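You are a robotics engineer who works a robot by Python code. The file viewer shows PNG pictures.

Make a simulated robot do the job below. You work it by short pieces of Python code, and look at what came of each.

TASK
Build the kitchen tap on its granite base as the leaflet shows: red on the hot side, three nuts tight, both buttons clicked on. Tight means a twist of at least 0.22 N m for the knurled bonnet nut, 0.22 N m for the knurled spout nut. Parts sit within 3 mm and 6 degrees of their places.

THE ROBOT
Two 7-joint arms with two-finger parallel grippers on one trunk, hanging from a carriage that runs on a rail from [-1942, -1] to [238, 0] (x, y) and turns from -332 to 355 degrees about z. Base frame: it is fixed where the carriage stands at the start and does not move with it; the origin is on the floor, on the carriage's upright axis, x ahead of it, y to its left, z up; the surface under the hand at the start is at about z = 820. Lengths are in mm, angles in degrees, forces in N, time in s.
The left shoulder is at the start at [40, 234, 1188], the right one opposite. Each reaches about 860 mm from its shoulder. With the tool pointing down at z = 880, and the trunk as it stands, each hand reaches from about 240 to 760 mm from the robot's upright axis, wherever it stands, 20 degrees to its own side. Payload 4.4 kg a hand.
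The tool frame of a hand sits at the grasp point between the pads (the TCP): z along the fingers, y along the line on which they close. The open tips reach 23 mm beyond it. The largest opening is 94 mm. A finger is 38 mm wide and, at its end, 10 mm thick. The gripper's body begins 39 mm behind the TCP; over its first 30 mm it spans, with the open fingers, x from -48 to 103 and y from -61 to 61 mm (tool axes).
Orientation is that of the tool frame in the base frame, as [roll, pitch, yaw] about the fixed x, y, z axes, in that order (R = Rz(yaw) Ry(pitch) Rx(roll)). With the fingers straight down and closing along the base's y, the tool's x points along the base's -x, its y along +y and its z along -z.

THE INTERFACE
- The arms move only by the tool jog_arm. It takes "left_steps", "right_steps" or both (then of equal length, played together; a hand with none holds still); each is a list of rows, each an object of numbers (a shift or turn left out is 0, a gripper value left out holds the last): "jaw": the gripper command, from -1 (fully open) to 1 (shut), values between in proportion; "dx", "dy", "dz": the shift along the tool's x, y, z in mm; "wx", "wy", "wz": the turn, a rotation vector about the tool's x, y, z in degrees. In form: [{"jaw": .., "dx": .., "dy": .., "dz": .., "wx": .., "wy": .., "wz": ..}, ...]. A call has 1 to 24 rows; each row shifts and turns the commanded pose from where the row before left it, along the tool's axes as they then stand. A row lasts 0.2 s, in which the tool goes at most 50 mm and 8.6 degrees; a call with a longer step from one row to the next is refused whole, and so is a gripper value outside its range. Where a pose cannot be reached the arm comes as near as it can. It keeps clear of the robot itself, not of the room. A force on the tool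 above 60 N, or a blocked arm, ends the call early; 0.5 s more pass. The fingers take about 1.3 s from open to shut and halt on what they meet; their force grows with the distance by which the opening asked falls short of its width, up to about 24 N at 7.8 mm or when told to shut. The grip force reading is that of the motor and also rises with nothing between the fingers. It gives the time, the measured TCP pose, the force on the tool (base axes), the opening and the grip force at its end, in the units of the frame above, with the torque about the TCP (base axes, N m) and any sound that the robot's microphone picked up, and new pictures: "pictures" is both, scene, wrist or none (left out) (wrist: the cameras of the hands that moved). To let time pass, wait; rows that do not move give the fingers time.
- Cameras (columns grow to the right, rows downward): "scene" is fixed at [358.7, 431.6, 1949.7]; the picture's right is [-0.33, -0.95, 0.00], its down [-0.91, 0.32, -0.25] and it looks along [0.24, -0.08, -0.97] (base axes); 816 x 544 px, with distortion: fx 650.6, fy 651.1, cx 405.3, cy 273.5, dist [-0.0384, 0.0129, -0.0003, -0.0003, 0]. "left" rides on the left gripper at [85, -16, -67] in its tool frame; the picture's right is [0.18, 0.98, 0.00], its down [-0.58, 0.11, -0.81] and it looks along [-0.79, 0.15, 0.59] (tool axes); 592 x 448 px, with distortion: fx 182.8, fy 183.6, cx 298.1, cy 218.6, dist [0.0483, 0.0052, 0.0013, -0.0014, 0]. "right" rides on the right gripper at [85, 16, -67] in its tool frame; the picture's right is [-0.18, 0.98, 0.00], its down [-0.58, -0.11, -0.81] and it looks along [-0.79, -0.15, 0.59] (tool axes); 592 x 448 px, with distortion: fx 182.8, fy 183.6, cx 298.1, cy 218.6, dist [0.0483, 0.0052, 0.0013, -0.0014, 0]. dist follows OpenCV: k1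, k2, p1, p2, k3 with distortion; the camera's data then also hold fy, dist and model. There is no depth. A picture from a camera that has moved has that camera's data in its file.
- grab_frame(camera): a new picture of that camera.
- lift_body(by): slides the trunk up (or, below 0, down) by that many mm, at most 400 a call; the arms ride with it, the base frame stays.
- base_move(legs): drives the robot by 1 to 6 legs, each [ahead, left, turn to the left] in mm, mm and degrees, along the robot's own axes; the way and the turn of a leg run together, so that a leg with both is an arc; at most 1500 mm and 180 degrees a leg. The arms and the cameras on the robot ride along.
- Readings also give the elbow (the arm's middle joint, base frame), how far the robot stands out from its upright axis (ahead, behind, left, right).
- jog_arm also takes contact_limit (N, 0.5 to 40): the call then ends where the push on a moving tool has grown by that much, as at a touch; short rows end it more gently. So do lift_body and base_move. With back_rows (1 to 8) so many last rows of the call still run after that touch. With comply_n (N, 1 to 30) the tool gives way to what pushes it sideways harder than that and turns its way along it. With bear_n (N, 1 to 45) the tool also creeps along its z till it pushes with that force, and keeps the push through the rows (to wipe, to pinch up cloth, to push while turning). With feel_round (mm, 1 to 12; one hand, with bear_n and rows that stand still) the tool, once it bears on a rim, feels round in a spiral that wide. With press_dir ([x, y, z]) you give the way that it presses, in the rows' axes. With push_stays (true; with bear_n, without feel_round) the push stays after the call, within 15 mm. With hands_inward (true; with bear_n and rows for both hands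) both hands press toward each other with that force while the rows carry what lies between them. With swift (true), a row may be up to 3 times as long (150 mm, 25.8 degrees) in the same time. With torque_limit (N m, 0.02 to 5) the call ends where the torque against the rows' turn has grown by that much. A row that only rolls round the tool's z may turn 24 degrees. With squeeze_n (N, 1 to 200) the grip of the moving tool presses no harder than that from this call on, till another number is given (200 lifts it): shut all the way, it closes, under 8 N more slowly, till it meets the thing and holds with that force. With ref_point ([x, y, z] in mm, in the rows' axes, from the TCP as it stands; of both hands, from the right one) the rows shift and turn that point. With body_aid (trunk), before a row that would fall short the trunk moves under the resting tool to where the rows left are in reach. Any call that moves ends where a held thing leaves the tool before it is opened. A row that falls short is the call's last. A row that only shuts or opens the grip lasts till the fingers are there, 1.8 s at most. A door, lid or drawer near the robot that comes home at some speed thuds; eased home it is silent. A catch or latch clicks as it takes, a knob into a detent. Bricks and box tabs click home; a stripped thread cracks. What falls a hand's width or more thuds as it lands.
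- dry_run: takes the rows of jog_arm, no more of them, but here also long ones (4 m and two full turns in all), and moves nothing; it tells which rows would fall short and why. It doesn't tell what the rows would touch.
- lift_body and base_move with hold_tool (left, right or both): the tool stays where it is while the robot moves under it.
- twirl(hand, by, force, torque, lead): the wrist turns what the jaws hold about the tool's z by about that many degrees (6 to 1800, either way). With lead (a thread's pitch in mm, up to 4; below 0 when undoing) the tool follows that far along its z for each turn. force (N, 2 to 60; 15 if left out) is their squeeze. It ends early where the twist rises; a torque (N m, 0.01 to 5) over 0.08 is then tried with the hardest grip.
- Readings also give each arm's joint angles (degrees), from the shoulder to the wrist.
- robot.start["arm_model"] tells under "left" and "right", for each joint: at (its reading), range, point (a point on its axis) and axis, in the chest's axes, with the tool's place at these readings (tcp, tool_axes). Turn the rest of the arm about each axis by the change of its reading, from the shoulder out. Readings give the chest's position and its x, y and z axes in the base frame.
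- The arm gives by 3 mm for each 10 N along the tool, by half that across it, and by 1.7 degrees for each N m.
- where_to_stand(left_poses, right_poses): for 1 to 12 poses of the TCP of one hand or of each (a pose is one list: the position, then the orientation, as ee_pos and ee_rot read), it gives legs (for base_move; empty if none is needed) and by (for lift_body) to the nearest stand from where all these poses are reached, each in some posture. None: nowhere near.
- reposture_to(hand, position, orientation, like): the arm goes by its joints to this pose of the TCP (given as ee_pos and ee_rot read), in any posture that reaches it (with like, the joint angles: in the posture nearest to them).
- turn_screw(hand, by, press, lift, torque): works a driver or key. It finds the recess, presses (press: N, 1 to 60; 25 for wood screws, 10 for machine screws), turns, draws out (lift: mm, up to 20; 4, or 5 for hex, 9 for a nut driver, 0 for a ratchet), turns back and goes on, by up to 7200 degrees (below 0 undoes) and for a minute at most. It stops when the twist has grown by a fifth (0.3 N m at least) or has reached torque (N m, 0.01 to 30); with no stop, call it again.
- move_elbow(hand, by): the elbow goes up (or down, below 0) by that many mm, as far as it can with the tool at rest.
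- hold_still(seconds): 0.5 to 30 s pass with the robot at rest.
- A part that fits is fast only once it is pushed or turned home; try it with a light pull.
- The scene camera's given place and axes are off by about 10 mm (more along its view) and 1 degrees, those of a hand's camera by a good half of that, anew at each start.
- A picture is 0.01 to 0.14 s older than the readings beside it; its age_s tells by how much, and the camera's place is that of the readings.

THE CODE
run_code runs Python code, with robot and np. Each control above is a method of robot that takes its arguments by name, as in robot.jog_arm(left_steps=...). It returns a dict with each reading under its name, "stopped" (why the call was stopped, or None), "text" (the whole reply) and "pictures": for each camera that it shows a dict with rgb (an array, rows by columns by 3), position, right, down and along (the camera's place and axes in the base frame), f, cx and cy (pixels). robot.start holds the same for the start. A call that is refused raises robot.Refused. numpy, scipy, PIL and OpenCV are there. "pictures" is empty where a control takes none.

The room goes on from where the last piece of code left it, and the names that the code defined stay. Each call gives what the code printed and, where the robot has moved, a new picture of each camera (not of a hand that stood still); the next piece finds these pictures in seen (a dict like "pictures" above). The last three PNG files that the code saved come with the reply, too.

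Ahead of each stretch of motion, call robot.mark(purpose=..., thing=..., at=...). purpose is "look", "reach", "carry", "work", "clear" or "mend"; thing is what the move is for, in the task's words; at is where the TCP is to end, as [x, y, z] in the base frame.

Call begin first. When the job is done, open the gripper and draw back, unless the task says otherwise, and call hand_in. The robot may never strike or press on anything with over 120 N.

Request:
begin()

```text
The code runs in /workdir/runs/start0.
t: 0.0
left_ee_pos: [333.5, 445.8, 1164.5]
left_ee_rot: [179.9, -0.1, 179.9]
left_force: [-0.2, 0.2, 0.0]
left_wrist_torque: [-0.01, -0.02, 0.03]
left_grip_width: 94.3
left_gripper_force: 0.0
left_joint angles: [14.8, 107.3, -1.2, 123.8, 111.7, -92.1, 31.7]
left_elbow: [41.4, 593.6, 1305.2]
right_ee_pos: [600.3, 54.6, 1122.3]
right_ee_rot: [-180.0, 0.0, -179.9]
right_force: [0.6, -0.1, -0.3]
right_wrist_torque: [-0.01, -0.02, -0.01]
right_grip_width: 94.0
right_gripper_force: 0.0
right_joint angles: [94.9, 0.3, -80.5, 59.8, -90.5, 100.6, -120.1]
right_elbow: [413.3, -205.4, 1227.3]
trunk travel left (down, up): [-325.0, 445.0]
robot x, y, heading: [2.6, -0.6, 0.0]
stands out: [653.0, 94.0, 672.0, 294.0]
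chest position: [1.0, 0.5, 1188.1]
chest axes: [[1.0, 0.0, 0.0], [0.0, 1.0, 0.0], [0.0, 0.0, 1.0]]
at 0 s; pictures: scene, right, left
```

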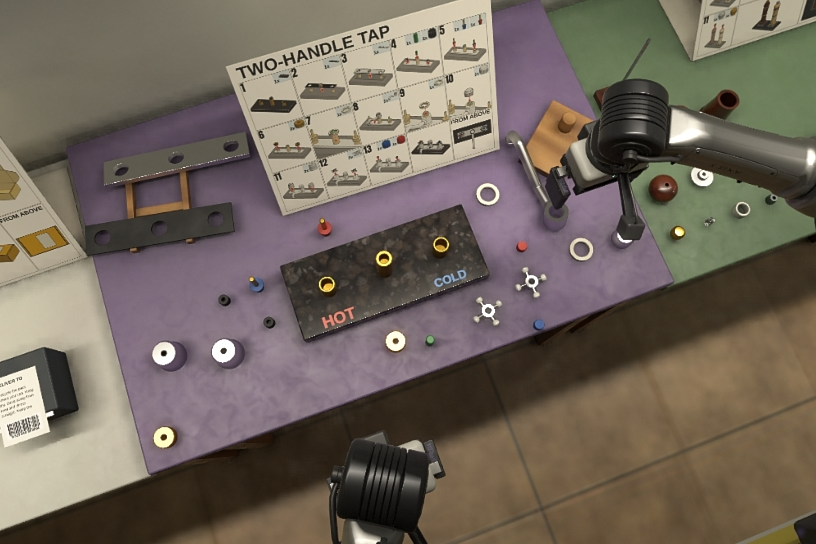

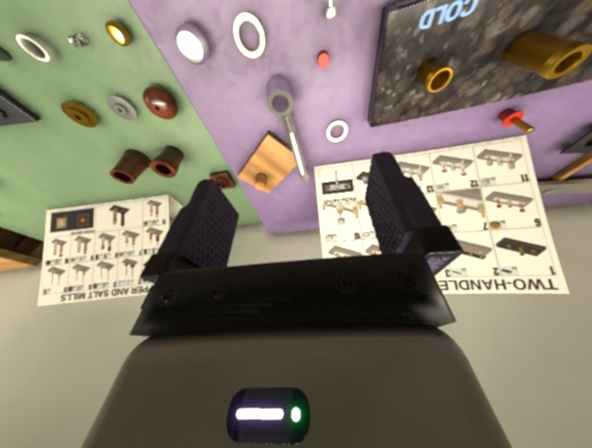

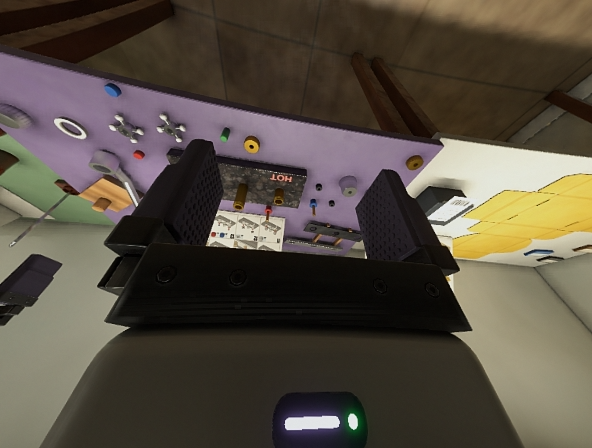

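```python
from PIL import Image
import cv2
st=robot.start
print(st.keys())
for k,v in st['pictures'].items():
    print(k,{a:b for a,b in v.items() if a!='rgb'})
print(st['arm_model'])
im=st['pictures']['scene']['rgb']
def crop(im,x0,y0,x1,y1,s,name):
    c=Image.fromarray(im[y0:y1,x0:x1]).resize((int((x1-x0)*s),int((y1-y0)*s)),Image.LANCZOS); c.save(name)
crop(im,220,0,510,220,5,'a.png')
crop(im,60,110,360,470,3.5,'b.png')
crop(im,360,80,680,380,4,'c.png')
```

```text
dict_keys(['stopped', 'text', 't', 'left_ee_pos', 'left_ee_rot', 'left_force', 'left_wrist_torque', 'left_grip_width', 'left_gripper_force', 'left_joint angles', 'left_elbow', 'right_ee_pos', 'right_ee_rot', 'right_force', 'right_wrist_torque', 'right_grip_width', 'right_gripper_force', 'right_joint angles', 'right_elbow', 'trunk travel left (down, up)', 'robot x, y, heading', 'stands out', 'chest position', 'chest axes', 'pictures', 'arm_model'])
scene {'position': array([ 358.7,  431.6, 1949.7]), 'right': array([-0.3262, -0.9453,  0.    ]), 'down': array([-0.9147,  0.3156, -0.2525]), 'along': array([ 0.2387, -0.0824, -0.9676]), 'f': 650.6, 'cx': 405.3, 'cy': 273.5, 'fy': 651.1, 'dist': array([-0.0384,  0.0129, -0.0003, -0.0003,  0.    ]), 'model': 'radial', 'age_s': 0.046}
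right {'position': array([ 515.4,   71.2, 1190.7]), 'right': array([1.840e-01, 9.829e-01, 2.000e-04]), 'down': array([ 0.5821, -0.1091,  0.8058]), 'along': array([ 0.792 , -0.1482, -0.5922]), 'f': 182.8, 'cx': 298.1, 'cy': 218.6, 'fy': 183.6, 'dist': array([ 0.0483,  0.0052,  0.0013, -0.0014,  0.    ]), 'model': 'radial', 'age_s': 0.039}
left {'position': array([ 249.5,  431. , 1232.2]), 'right': array([-1.858e-01,  9.826e-01,  7.000e-04]), 'down': array([0.58  , 0.1091, 0.8073]), 'along': array([ 0.7932,  0.1504, -0.5902]), 'f': 182.8, 'cx': 298.1, 'cy': 218.6, 'fy': 183.6, 'dist': array([ 0.0483,  0.0052,  0.0013, -0.0014,  0.    ]), 'model': 'radial', 'age_s': 0.036}
{'left': {'at': [14.81, 107.27, -1.22, 123.76, 111.7, -92.11, 31.72], 'range': [[-66.0, 170.0], [-23.0, 147.0], [-147.0, 147.0], [2.0, 144.0], [-164.0, 164.0], [-115.0, 115.0], [-172.0, 172.0]], 'point': [[40.0, 161.4, 0.0], [40.0, 234.3, 0.0], [31.5, 341.6, 32.3], [42.0, 592.2, 114.9], [145.4, 562.4, 130.2], [333.6, 446.1, 138.4], [333.6, 446.1, 83.4]], 'axis': [[0.0, -1.0, 0.0], [0.9668, 0.0, 0.2557], [0.0759, -0.9549, -0.2869], [0.2236, 0.2967, -0.9284], [-0.85, 0.5255, -0.0368], [-0.5258, -0.8506, -0.0002], [-0.0001, -0.0002, 1.0]], 'slides': [False, False, False, False, False, False, False], 'tcp': [333.6, 446.1, -23.6], 'tool_axes': [[-1.0, 0.0001, -0.0001], [0.0001, 1.0, 0.0002], [0.0001, 0.0002, -1.0]]}, 'right': {'at': [94.85, 0.31, -80.55, 59.85, -90.54, 100.62, -120.12], 'range': [[-66.0, 170.0], [-23.0, 147.0], [-147.0, 147.0], [2.0, 144.0], [-164.0, 164.0], [-115.0, 115.0], [-172.0, 172.0]], 'point': [[40.0, -161.4, 0.0], [40.0, -234.4, 0.0], [151.9, -235.0, 9.5], [412.9, -205.5, 36.8], [491.3, -132.6, 55.8], [600.4, 55.6, 96.6], [600.4, 55.6, 41.6]], 'axis': [[0.0, -1.0, 0.0], [0.0846, 0.0,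 -0.9964], [0.9964, -0.0054, 0.0846], [-0.0843, -0.1642, 0.9828], [0.493, 0.8502, 0.1844], [-0.8651, 0.5016, 0.0001], [0.0, 0.0002, -1.0]], 'slides': [False, False, False, False, False, False, False], 'tcp': [600.4, 55.6, -65.4], 'tool_axes': [[-1.0, -0.0002, 0.0], [-0.0002, 1.0, 0.0002], [0.0, 0.0002, -1.0]]}}
at 0 s; pictures: a.png, b.png, c.png
```

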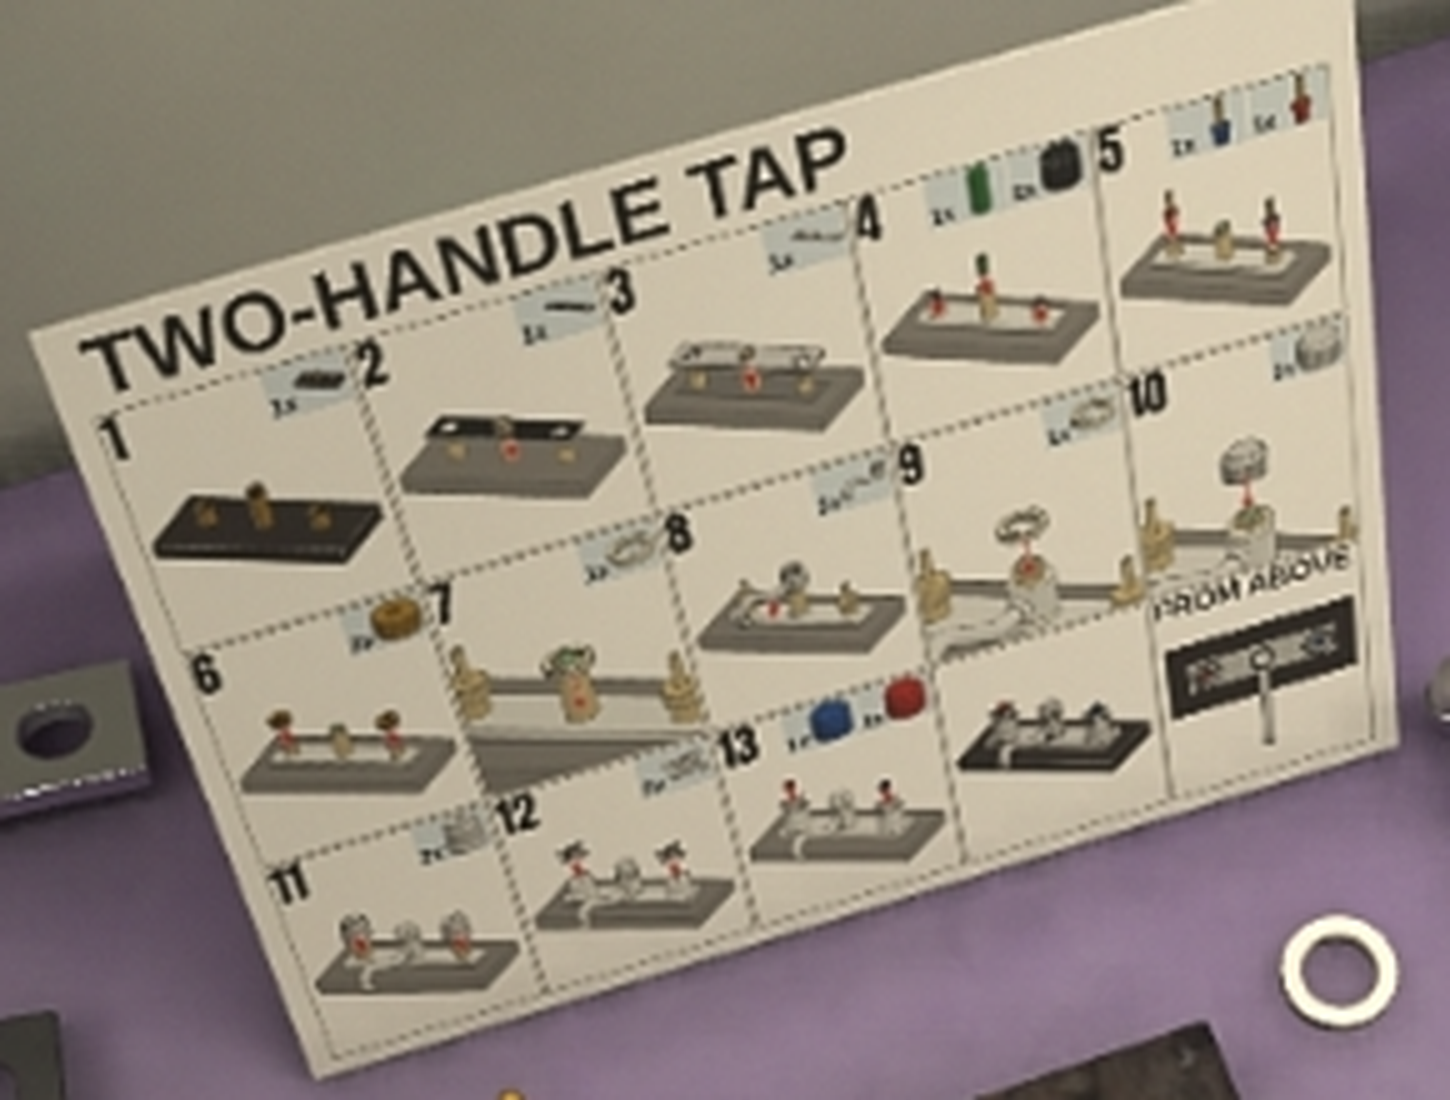

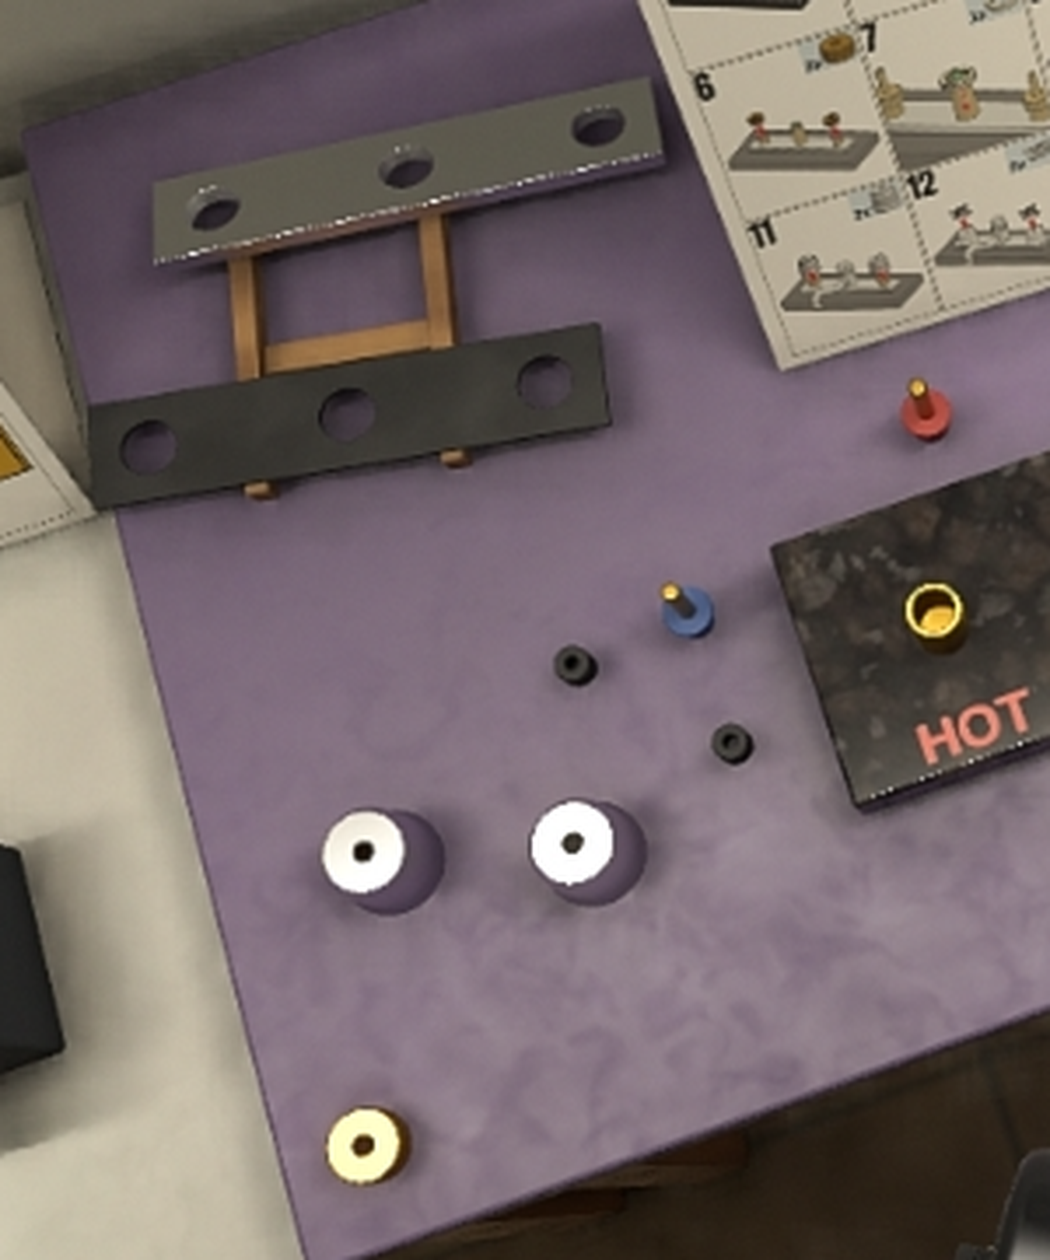

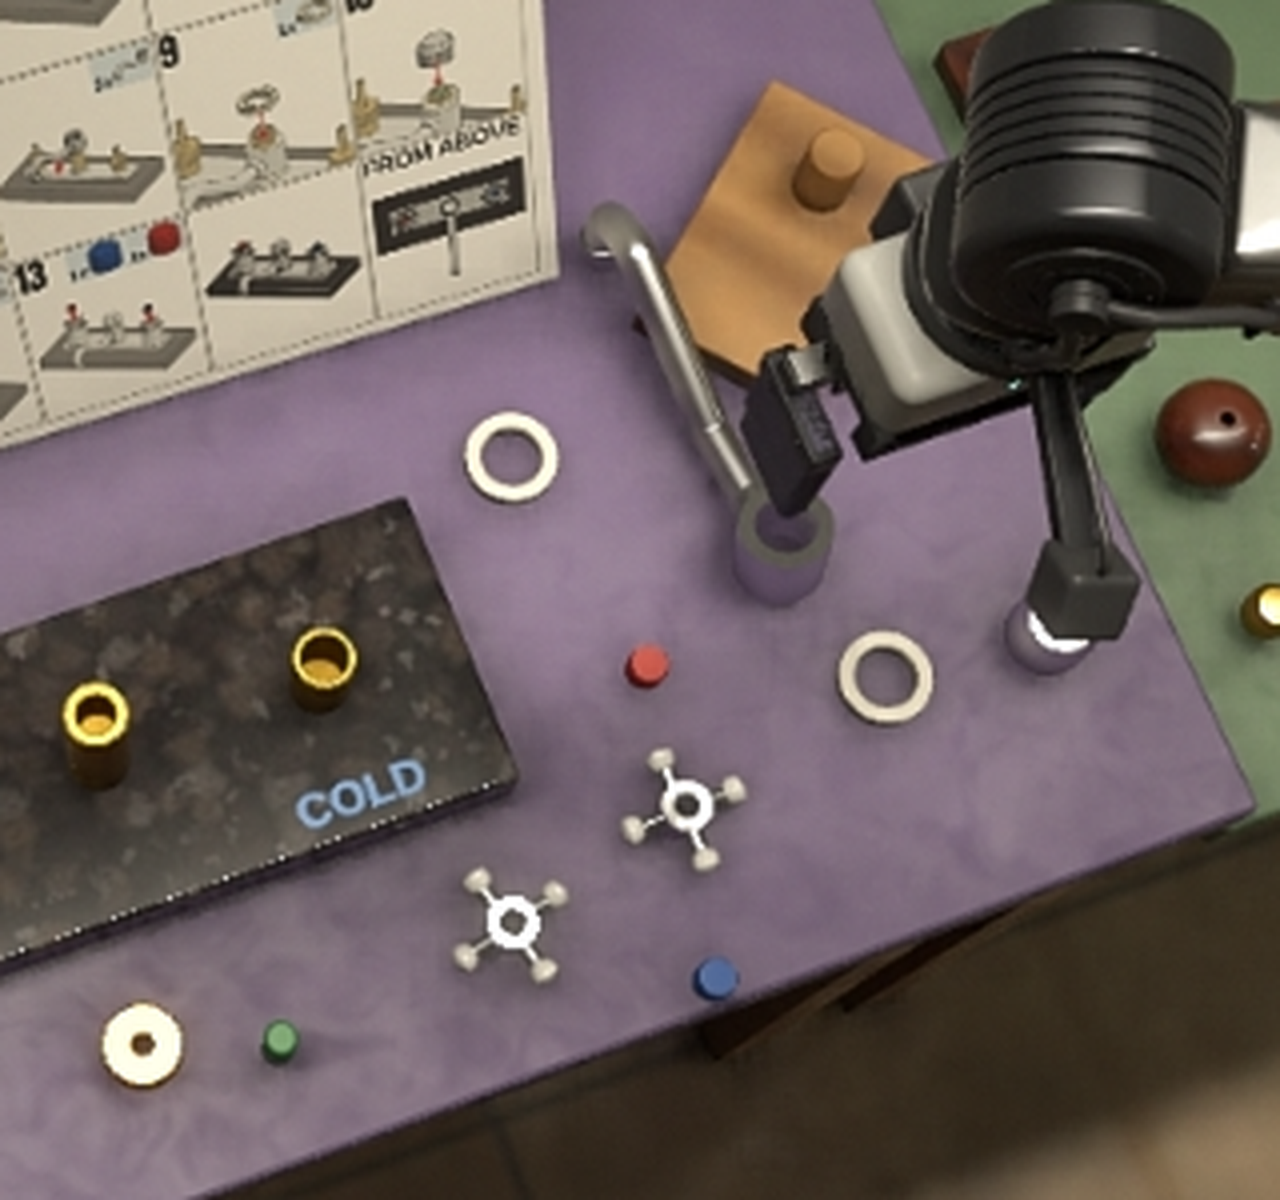

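```python
from scipy.spatial.transform import Rotation as Rot
np.set_printoptions(precision=2,suppress=True,linewidth=160)
def Kof(p): return np.array([[p['f'],0,p['cx']],[0,p['fy'],p['cy']],[0,0,1.]])
def Rof(p):
    R=np.array([p['right'],p['down'],p['along']],float).T
    u,s,vt=np.linalg.svd(R); return u@vt
def ray(p,uv):
    n=cv2.undistortPointsIter(np.array([[uv]],float),Kof(p),np.array(p['dist'],float),None,None,(cv2.TERM_CRITERIA_COUNT|cv2.TERM_CRITERIA_EPS,100,1e-9))[0,0]
    d=Rof(p)@np.array([n[0],n[1],1.]); return d/np.linalg.norm(d)
def onz(p,uv,z):
    d=ray(p,uv); o=np.array(p['position'],float); return o+d*(z-o[2])/d[2]
def proj(p,X):
    X=np.atleast_2d(np.array(X,float)); Xc=(X-np.array(p['position']))@Rof(p)
    uv,_=cv2.projectPoints(Xc,np.zeros(3),np.zeros(3),Kof(p),np.array(p['dist'],float)); return uv[:,0,:].squeeze()
S0=st['pictures']['scene']
pts=dict(tFL=(148,475),tFR=(672,283),tBL=(67,147),tBR=(541,0),
 baseFL=(305,340),baseFR=(489,274),baseBL=(280,266),baseBR=(461,205),
 hot=(327,287),mid=(384,265),cold=(441,249),
 redcart=(324,228),bluecart=(256,285),seat1=(224,300),seat2=(269,322),bell1=(171,356),bell2=(229,353),nut1=(165,437),nut2=(395.5,341),
 green=(430,341),h1=(488.5,311),h2=(531.5,281),bluebtn=(539,324.5),redbtn=(521.5,246.5),ring1=(488,194),ring2=(581.5,249.5),spout=(555,220),cap=(622,239),
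 gL=(102.5,237.5),gM=(159,228.5),gR=(215.5,219),dL=(121,169),dM=(176,157.5),dR=(231,146))
for k,v in pts.items(): print(k,onz(S0,v,820))
crop(st['pictures']['right']['rgb'],130,0,592,330,3,'a.png')
crop(st['pictures']['left']['rgb'],0,60,460,280,3,'b.png')
```

```text
tFL [448.44 856.24 820.  ]
tFR [ 464.09 -112.48  820.  ]
tBL [1084.14  865.1   820.  ]
tBR [1090.14 -112.79  820.  ]
baseFL [581.01 540.55 820.  ]
baseFR [587.48 193.65 820.  ]
baseBL [724.22 544.33 820.  ]
baseBR [727.3  195.58 820.  ]
hot [659.45 475.71 820.  ]
mid [664.83 366.52 820.  ]
cold [659.62 259.28 820.  ]
redcart [767.12 447.95 820.  ]
bluecart [704.42 594.92 820.  ]
seat1 [696.58 656.47 820.  ]
seat2 [632.27 591.42 820.  ]
bell1 [630.13 770.6  820.  ]
bell2 [602.27 672.86 820.  ]
nut1 [499.56 813.92 820.  ]
nut2 [527.77 391.36 820.  ]
green [508.09 334.34 820.  ]
h1 [524.57 218.6  820.  ]
h2 [550.48 126.16 820.  ]
bluebtn [472.79 142.97 820.  ]
redbtn [616.39 119.33 820.  ]
ring1 [731.34 140.62 820.  ]
ring2 [575.47  18.   820.  ]
spout [643.6   42.14 820.  ]
cap [569.69 -60.29 820.  ]
gL [882.99 838.35 820.  ]
gM [865.61 735.28 820.  ]
gR [849.22 631.86 820.  ]
dL [1004.89  776.23  820.  ]
dM [993.21 671.69 820.  ]
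dR [981.62 566.7  820.  ]
at 0 s; pictures: a.png, b.png
```

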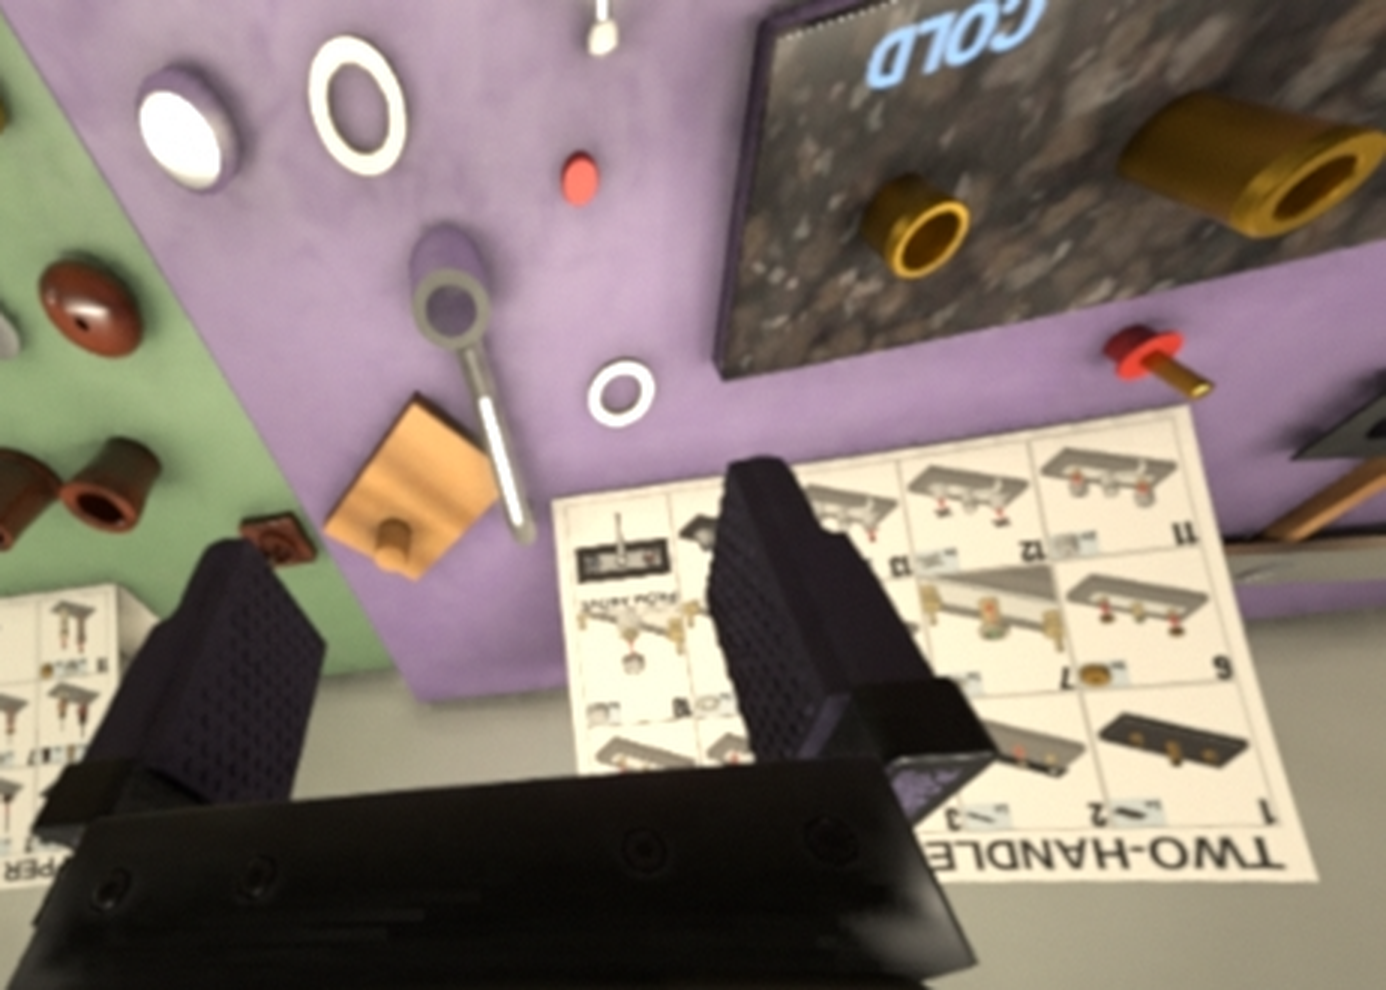

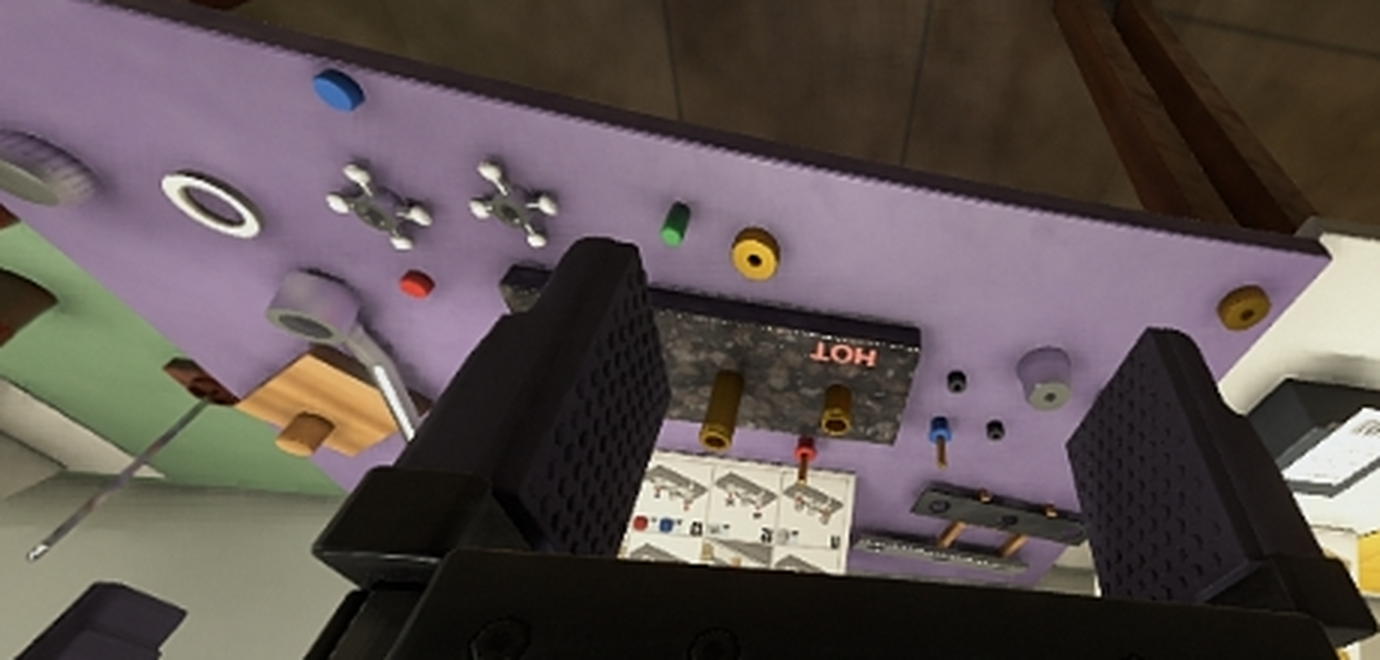

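```python
import inspect
def grab(cam,n=1):
    ps=[robot.grab_frame(camera=cam) for i in range(n)]
    ps=[p['pictures'][cam] for p in ps]
    p=dict(ps[-1]); p['rgb']=np.mean([q['rgb'].astype(float) for q in ps],0).round().astype(np.uint8); return p
S0=grab('scene',6); L0=grab('left',6); R0=grab('right',6)
def crop(im,x0,y0,x1,y1,s,name,gamma=1.0,grid=0):
    if isinstance(im,dict): im=im['rgb']
    x0=max(0,int(x0));y0=max(0,int(y0));x1=min(im.shape[1],int(x1));y1=min(im.shape[0],int(y1))
    a=im[y0:y1,x0:x1].astype(float)
    a=(255*(a/255)**gamma).astype(np.uint8)
    c=cv2.resize(a,None,fx=s,fy=s,interpolation=cv2.INTER_CUBIC)
    if grid:
        for x in range((x0//grid+1)*grid,x1,grid):
            X=int((x-x0+.5)*s); cv2.line(c,(X,0),(X,8),(0,255,255),1); cv2.putText(c,str(x),(X-12,20),0,.4,(0,255,255),1)
        for y in range((y0//grid+1)*grid,y1,grid):
            Y=int((y-y0+.5)*s); cv2.line(c,(0,Y),(8,Y),(0,255,255),1); cv2.putText(c,str(y),(10,Y+4),0,.4,(0,255,255),1)
    if name: Image.fromarray(c).save(name)
    return c
crop(S0,70,120,270,270,7,'a.png',.7,10)
crop(L0,270,160,390,260,10,'b.png',.7,10)
crop(R0,490,90,592,220,8,'c.png',.7,10)
```

```text
at 0 s; pictures: a.png, b.png, c.png
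```

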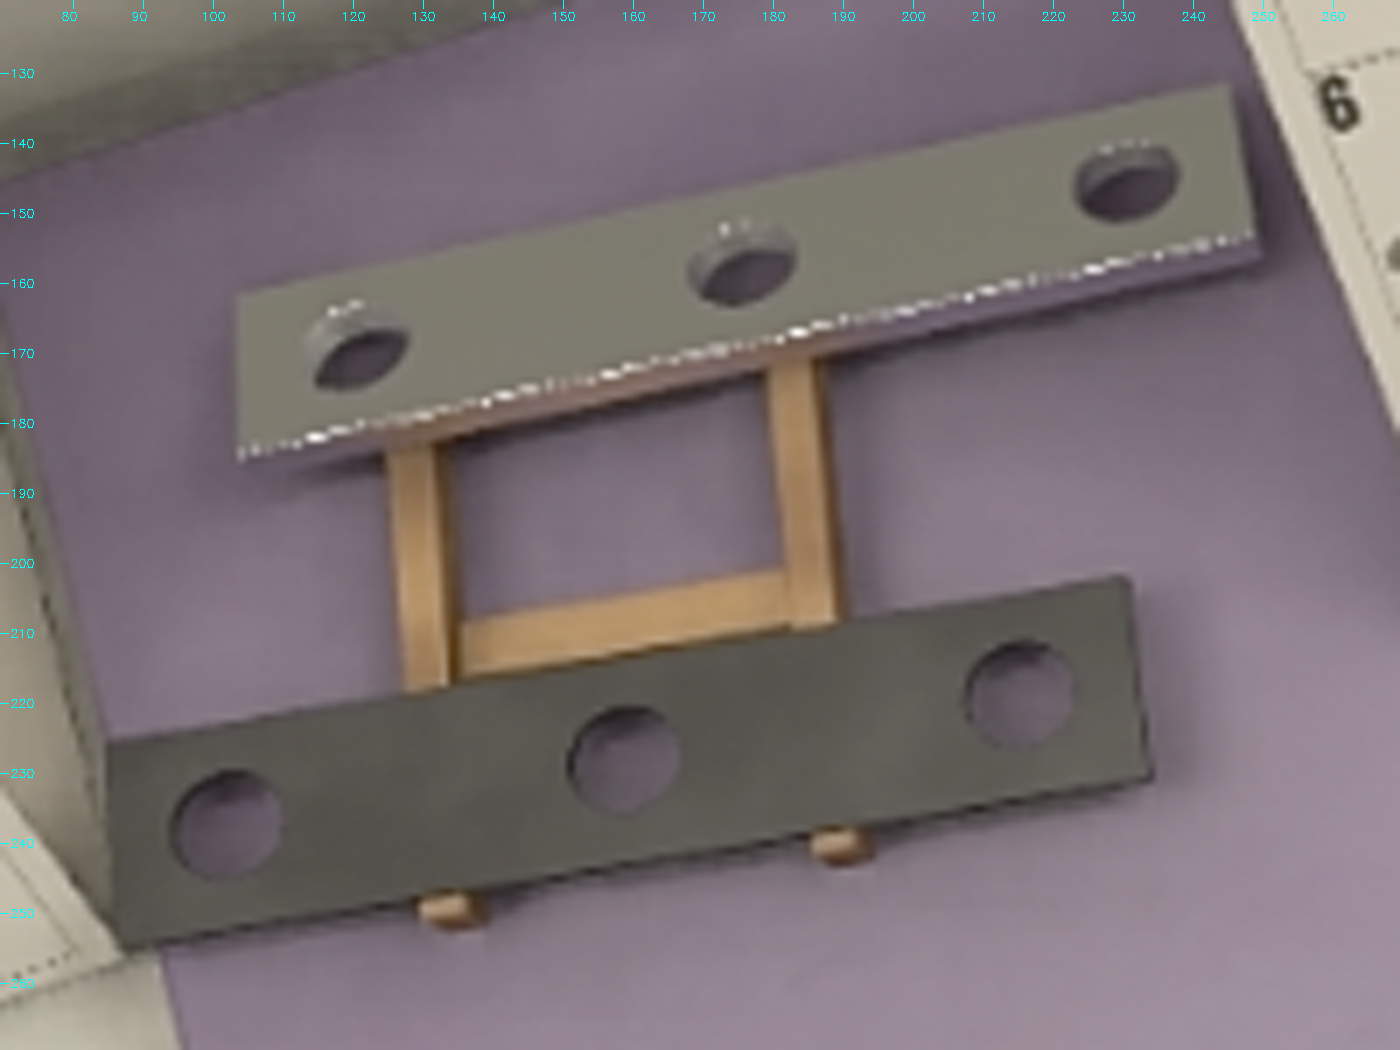

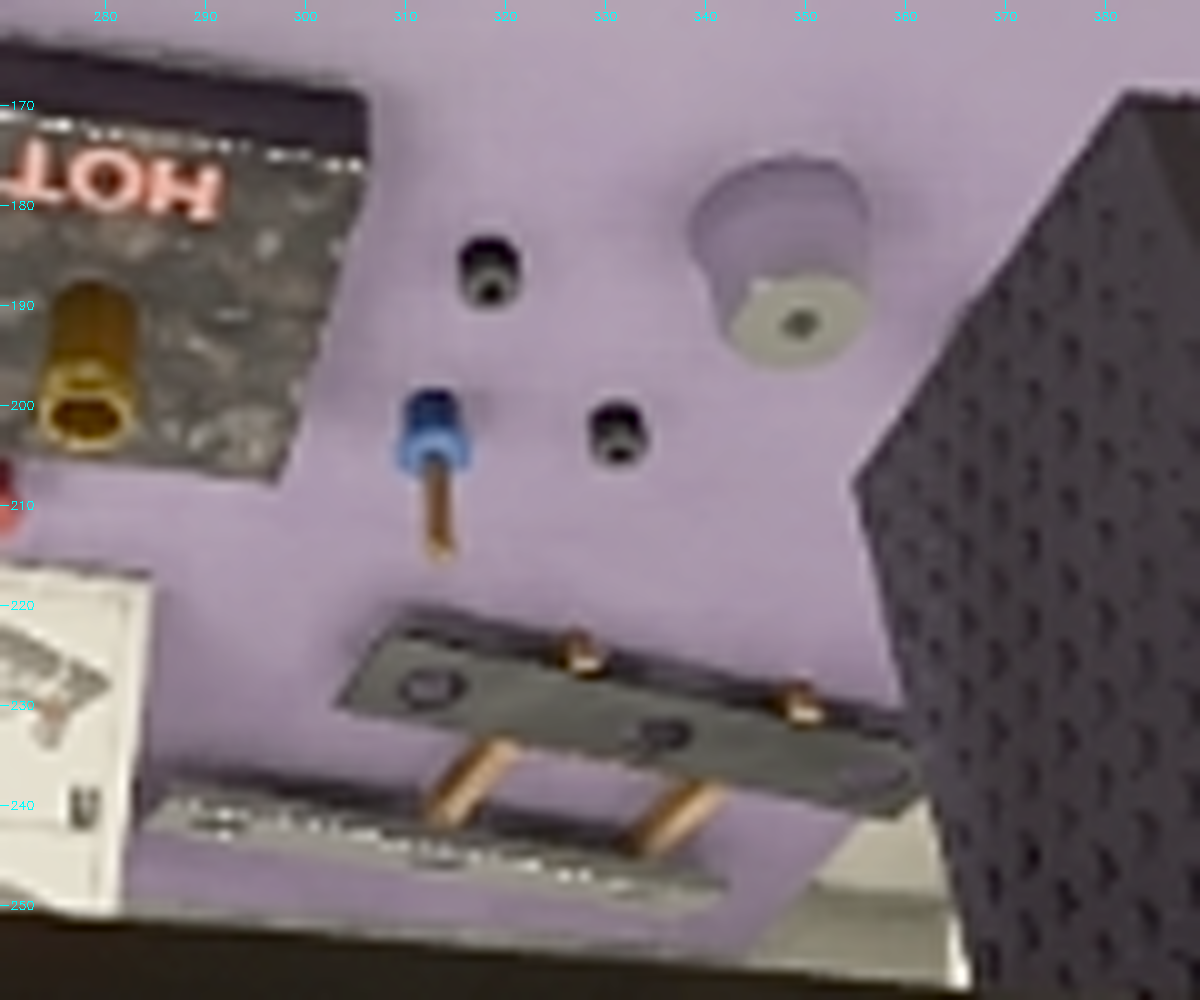

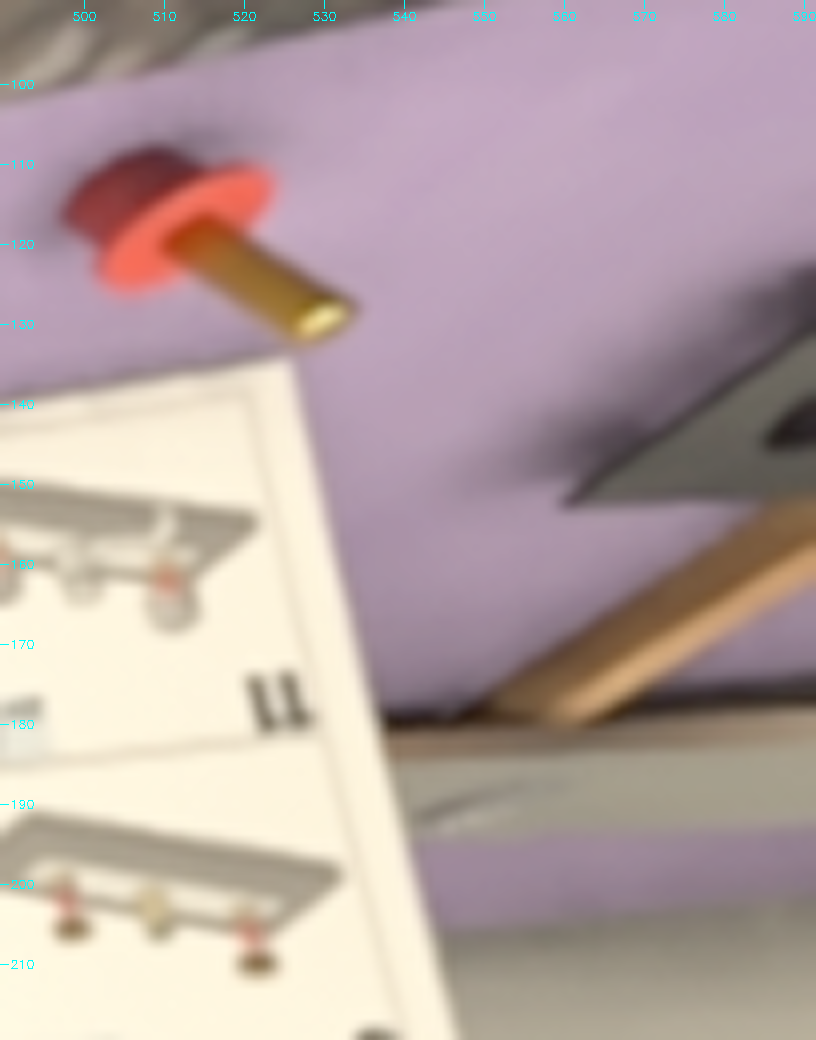

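```python
def ortho(p,z,xr,yr,s,name=None,gamma=.8,grid=50):
    # image: up = +x, right = -y
    xs=np.arange(xr[1],xr[0],-1/s); ys=np.arange(yr[1],yr[0],-1/s)
    Y,X=np.meshgrid(ys,xs); P=np.stack([X,Y,np.full_like(X,z)],-1).reshape(-1,3)
    uv=projf(p,P).reshape(len(xs),len(ys),2).astype(np.float32)
    o=cv2.remap(p['rgb'],uv[...,0],uv[...,1],cv2.INTER_CUBIC)
    o=(255*(o/255.)**gamma).astype(np.uint8)
    if grid:
        for x in range(int(np.ceil(xr[0]/grid))*grid,int(xr[1]),grid):
            r=int(round((xr[1]-x)*s)); cv2.line(o,(0,r),(10,r),(0,255,255),1); cv2.putText(o,str(x),(12,r+4),0,.4,(0,255,255),1)
            for y in range(int(np.ceil(yr[0]/grid))*grid,int(yr[1]),grid):
                c=int(round((yr[1]-y)*s)); cv2.drawMarker(o,(c,r),(0,255,255),0,5,1)
        for y in range(int(np.ceil(yr[0]/grid))*grid,int(yr[1]),grid):
            c=int(round((yr[1]-y)*s)); cv2.line(o,(c,0),(c,10),(0,255,255),1); cv2.putText(o,str(y),(c-12,22),0,.4,(0,255,255),1)
    if name: Image.fromarray(o).save(name)
    return o
def projf(p,X):
    X=np.asarray(X,float); Xc=(X-np.array(p['position']))@Rof(p)
    zz=np.maximum(Xc[...,2],1e-3); x=Xc[...,0]/zz; y=Xc[...,1]/zz
    k1,k2,p1,p2,k3=p['dist']; r2=np.minimum(x*x+y*y,50); rad=1+k1*r2+k2*r2*r2+k3*r2**3
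    xd=x*rad+2*p1*x*y+p2*(r2+2*x*x); yd=y*rad+p1*(r2+2*y*y)+2*p2*x*y
    return np.stack([p['f']*xd+p['cx'],p['fy']*yd+p['cy']],-1)
for p,n in((S0,'a'),(L0,'b'),(R0,'c')): ortho(p,820,(430,1100),(-150,900),1.4,n+'.png')
```

```text
at 0 s; pictures: a.png, b.png, c.png
```

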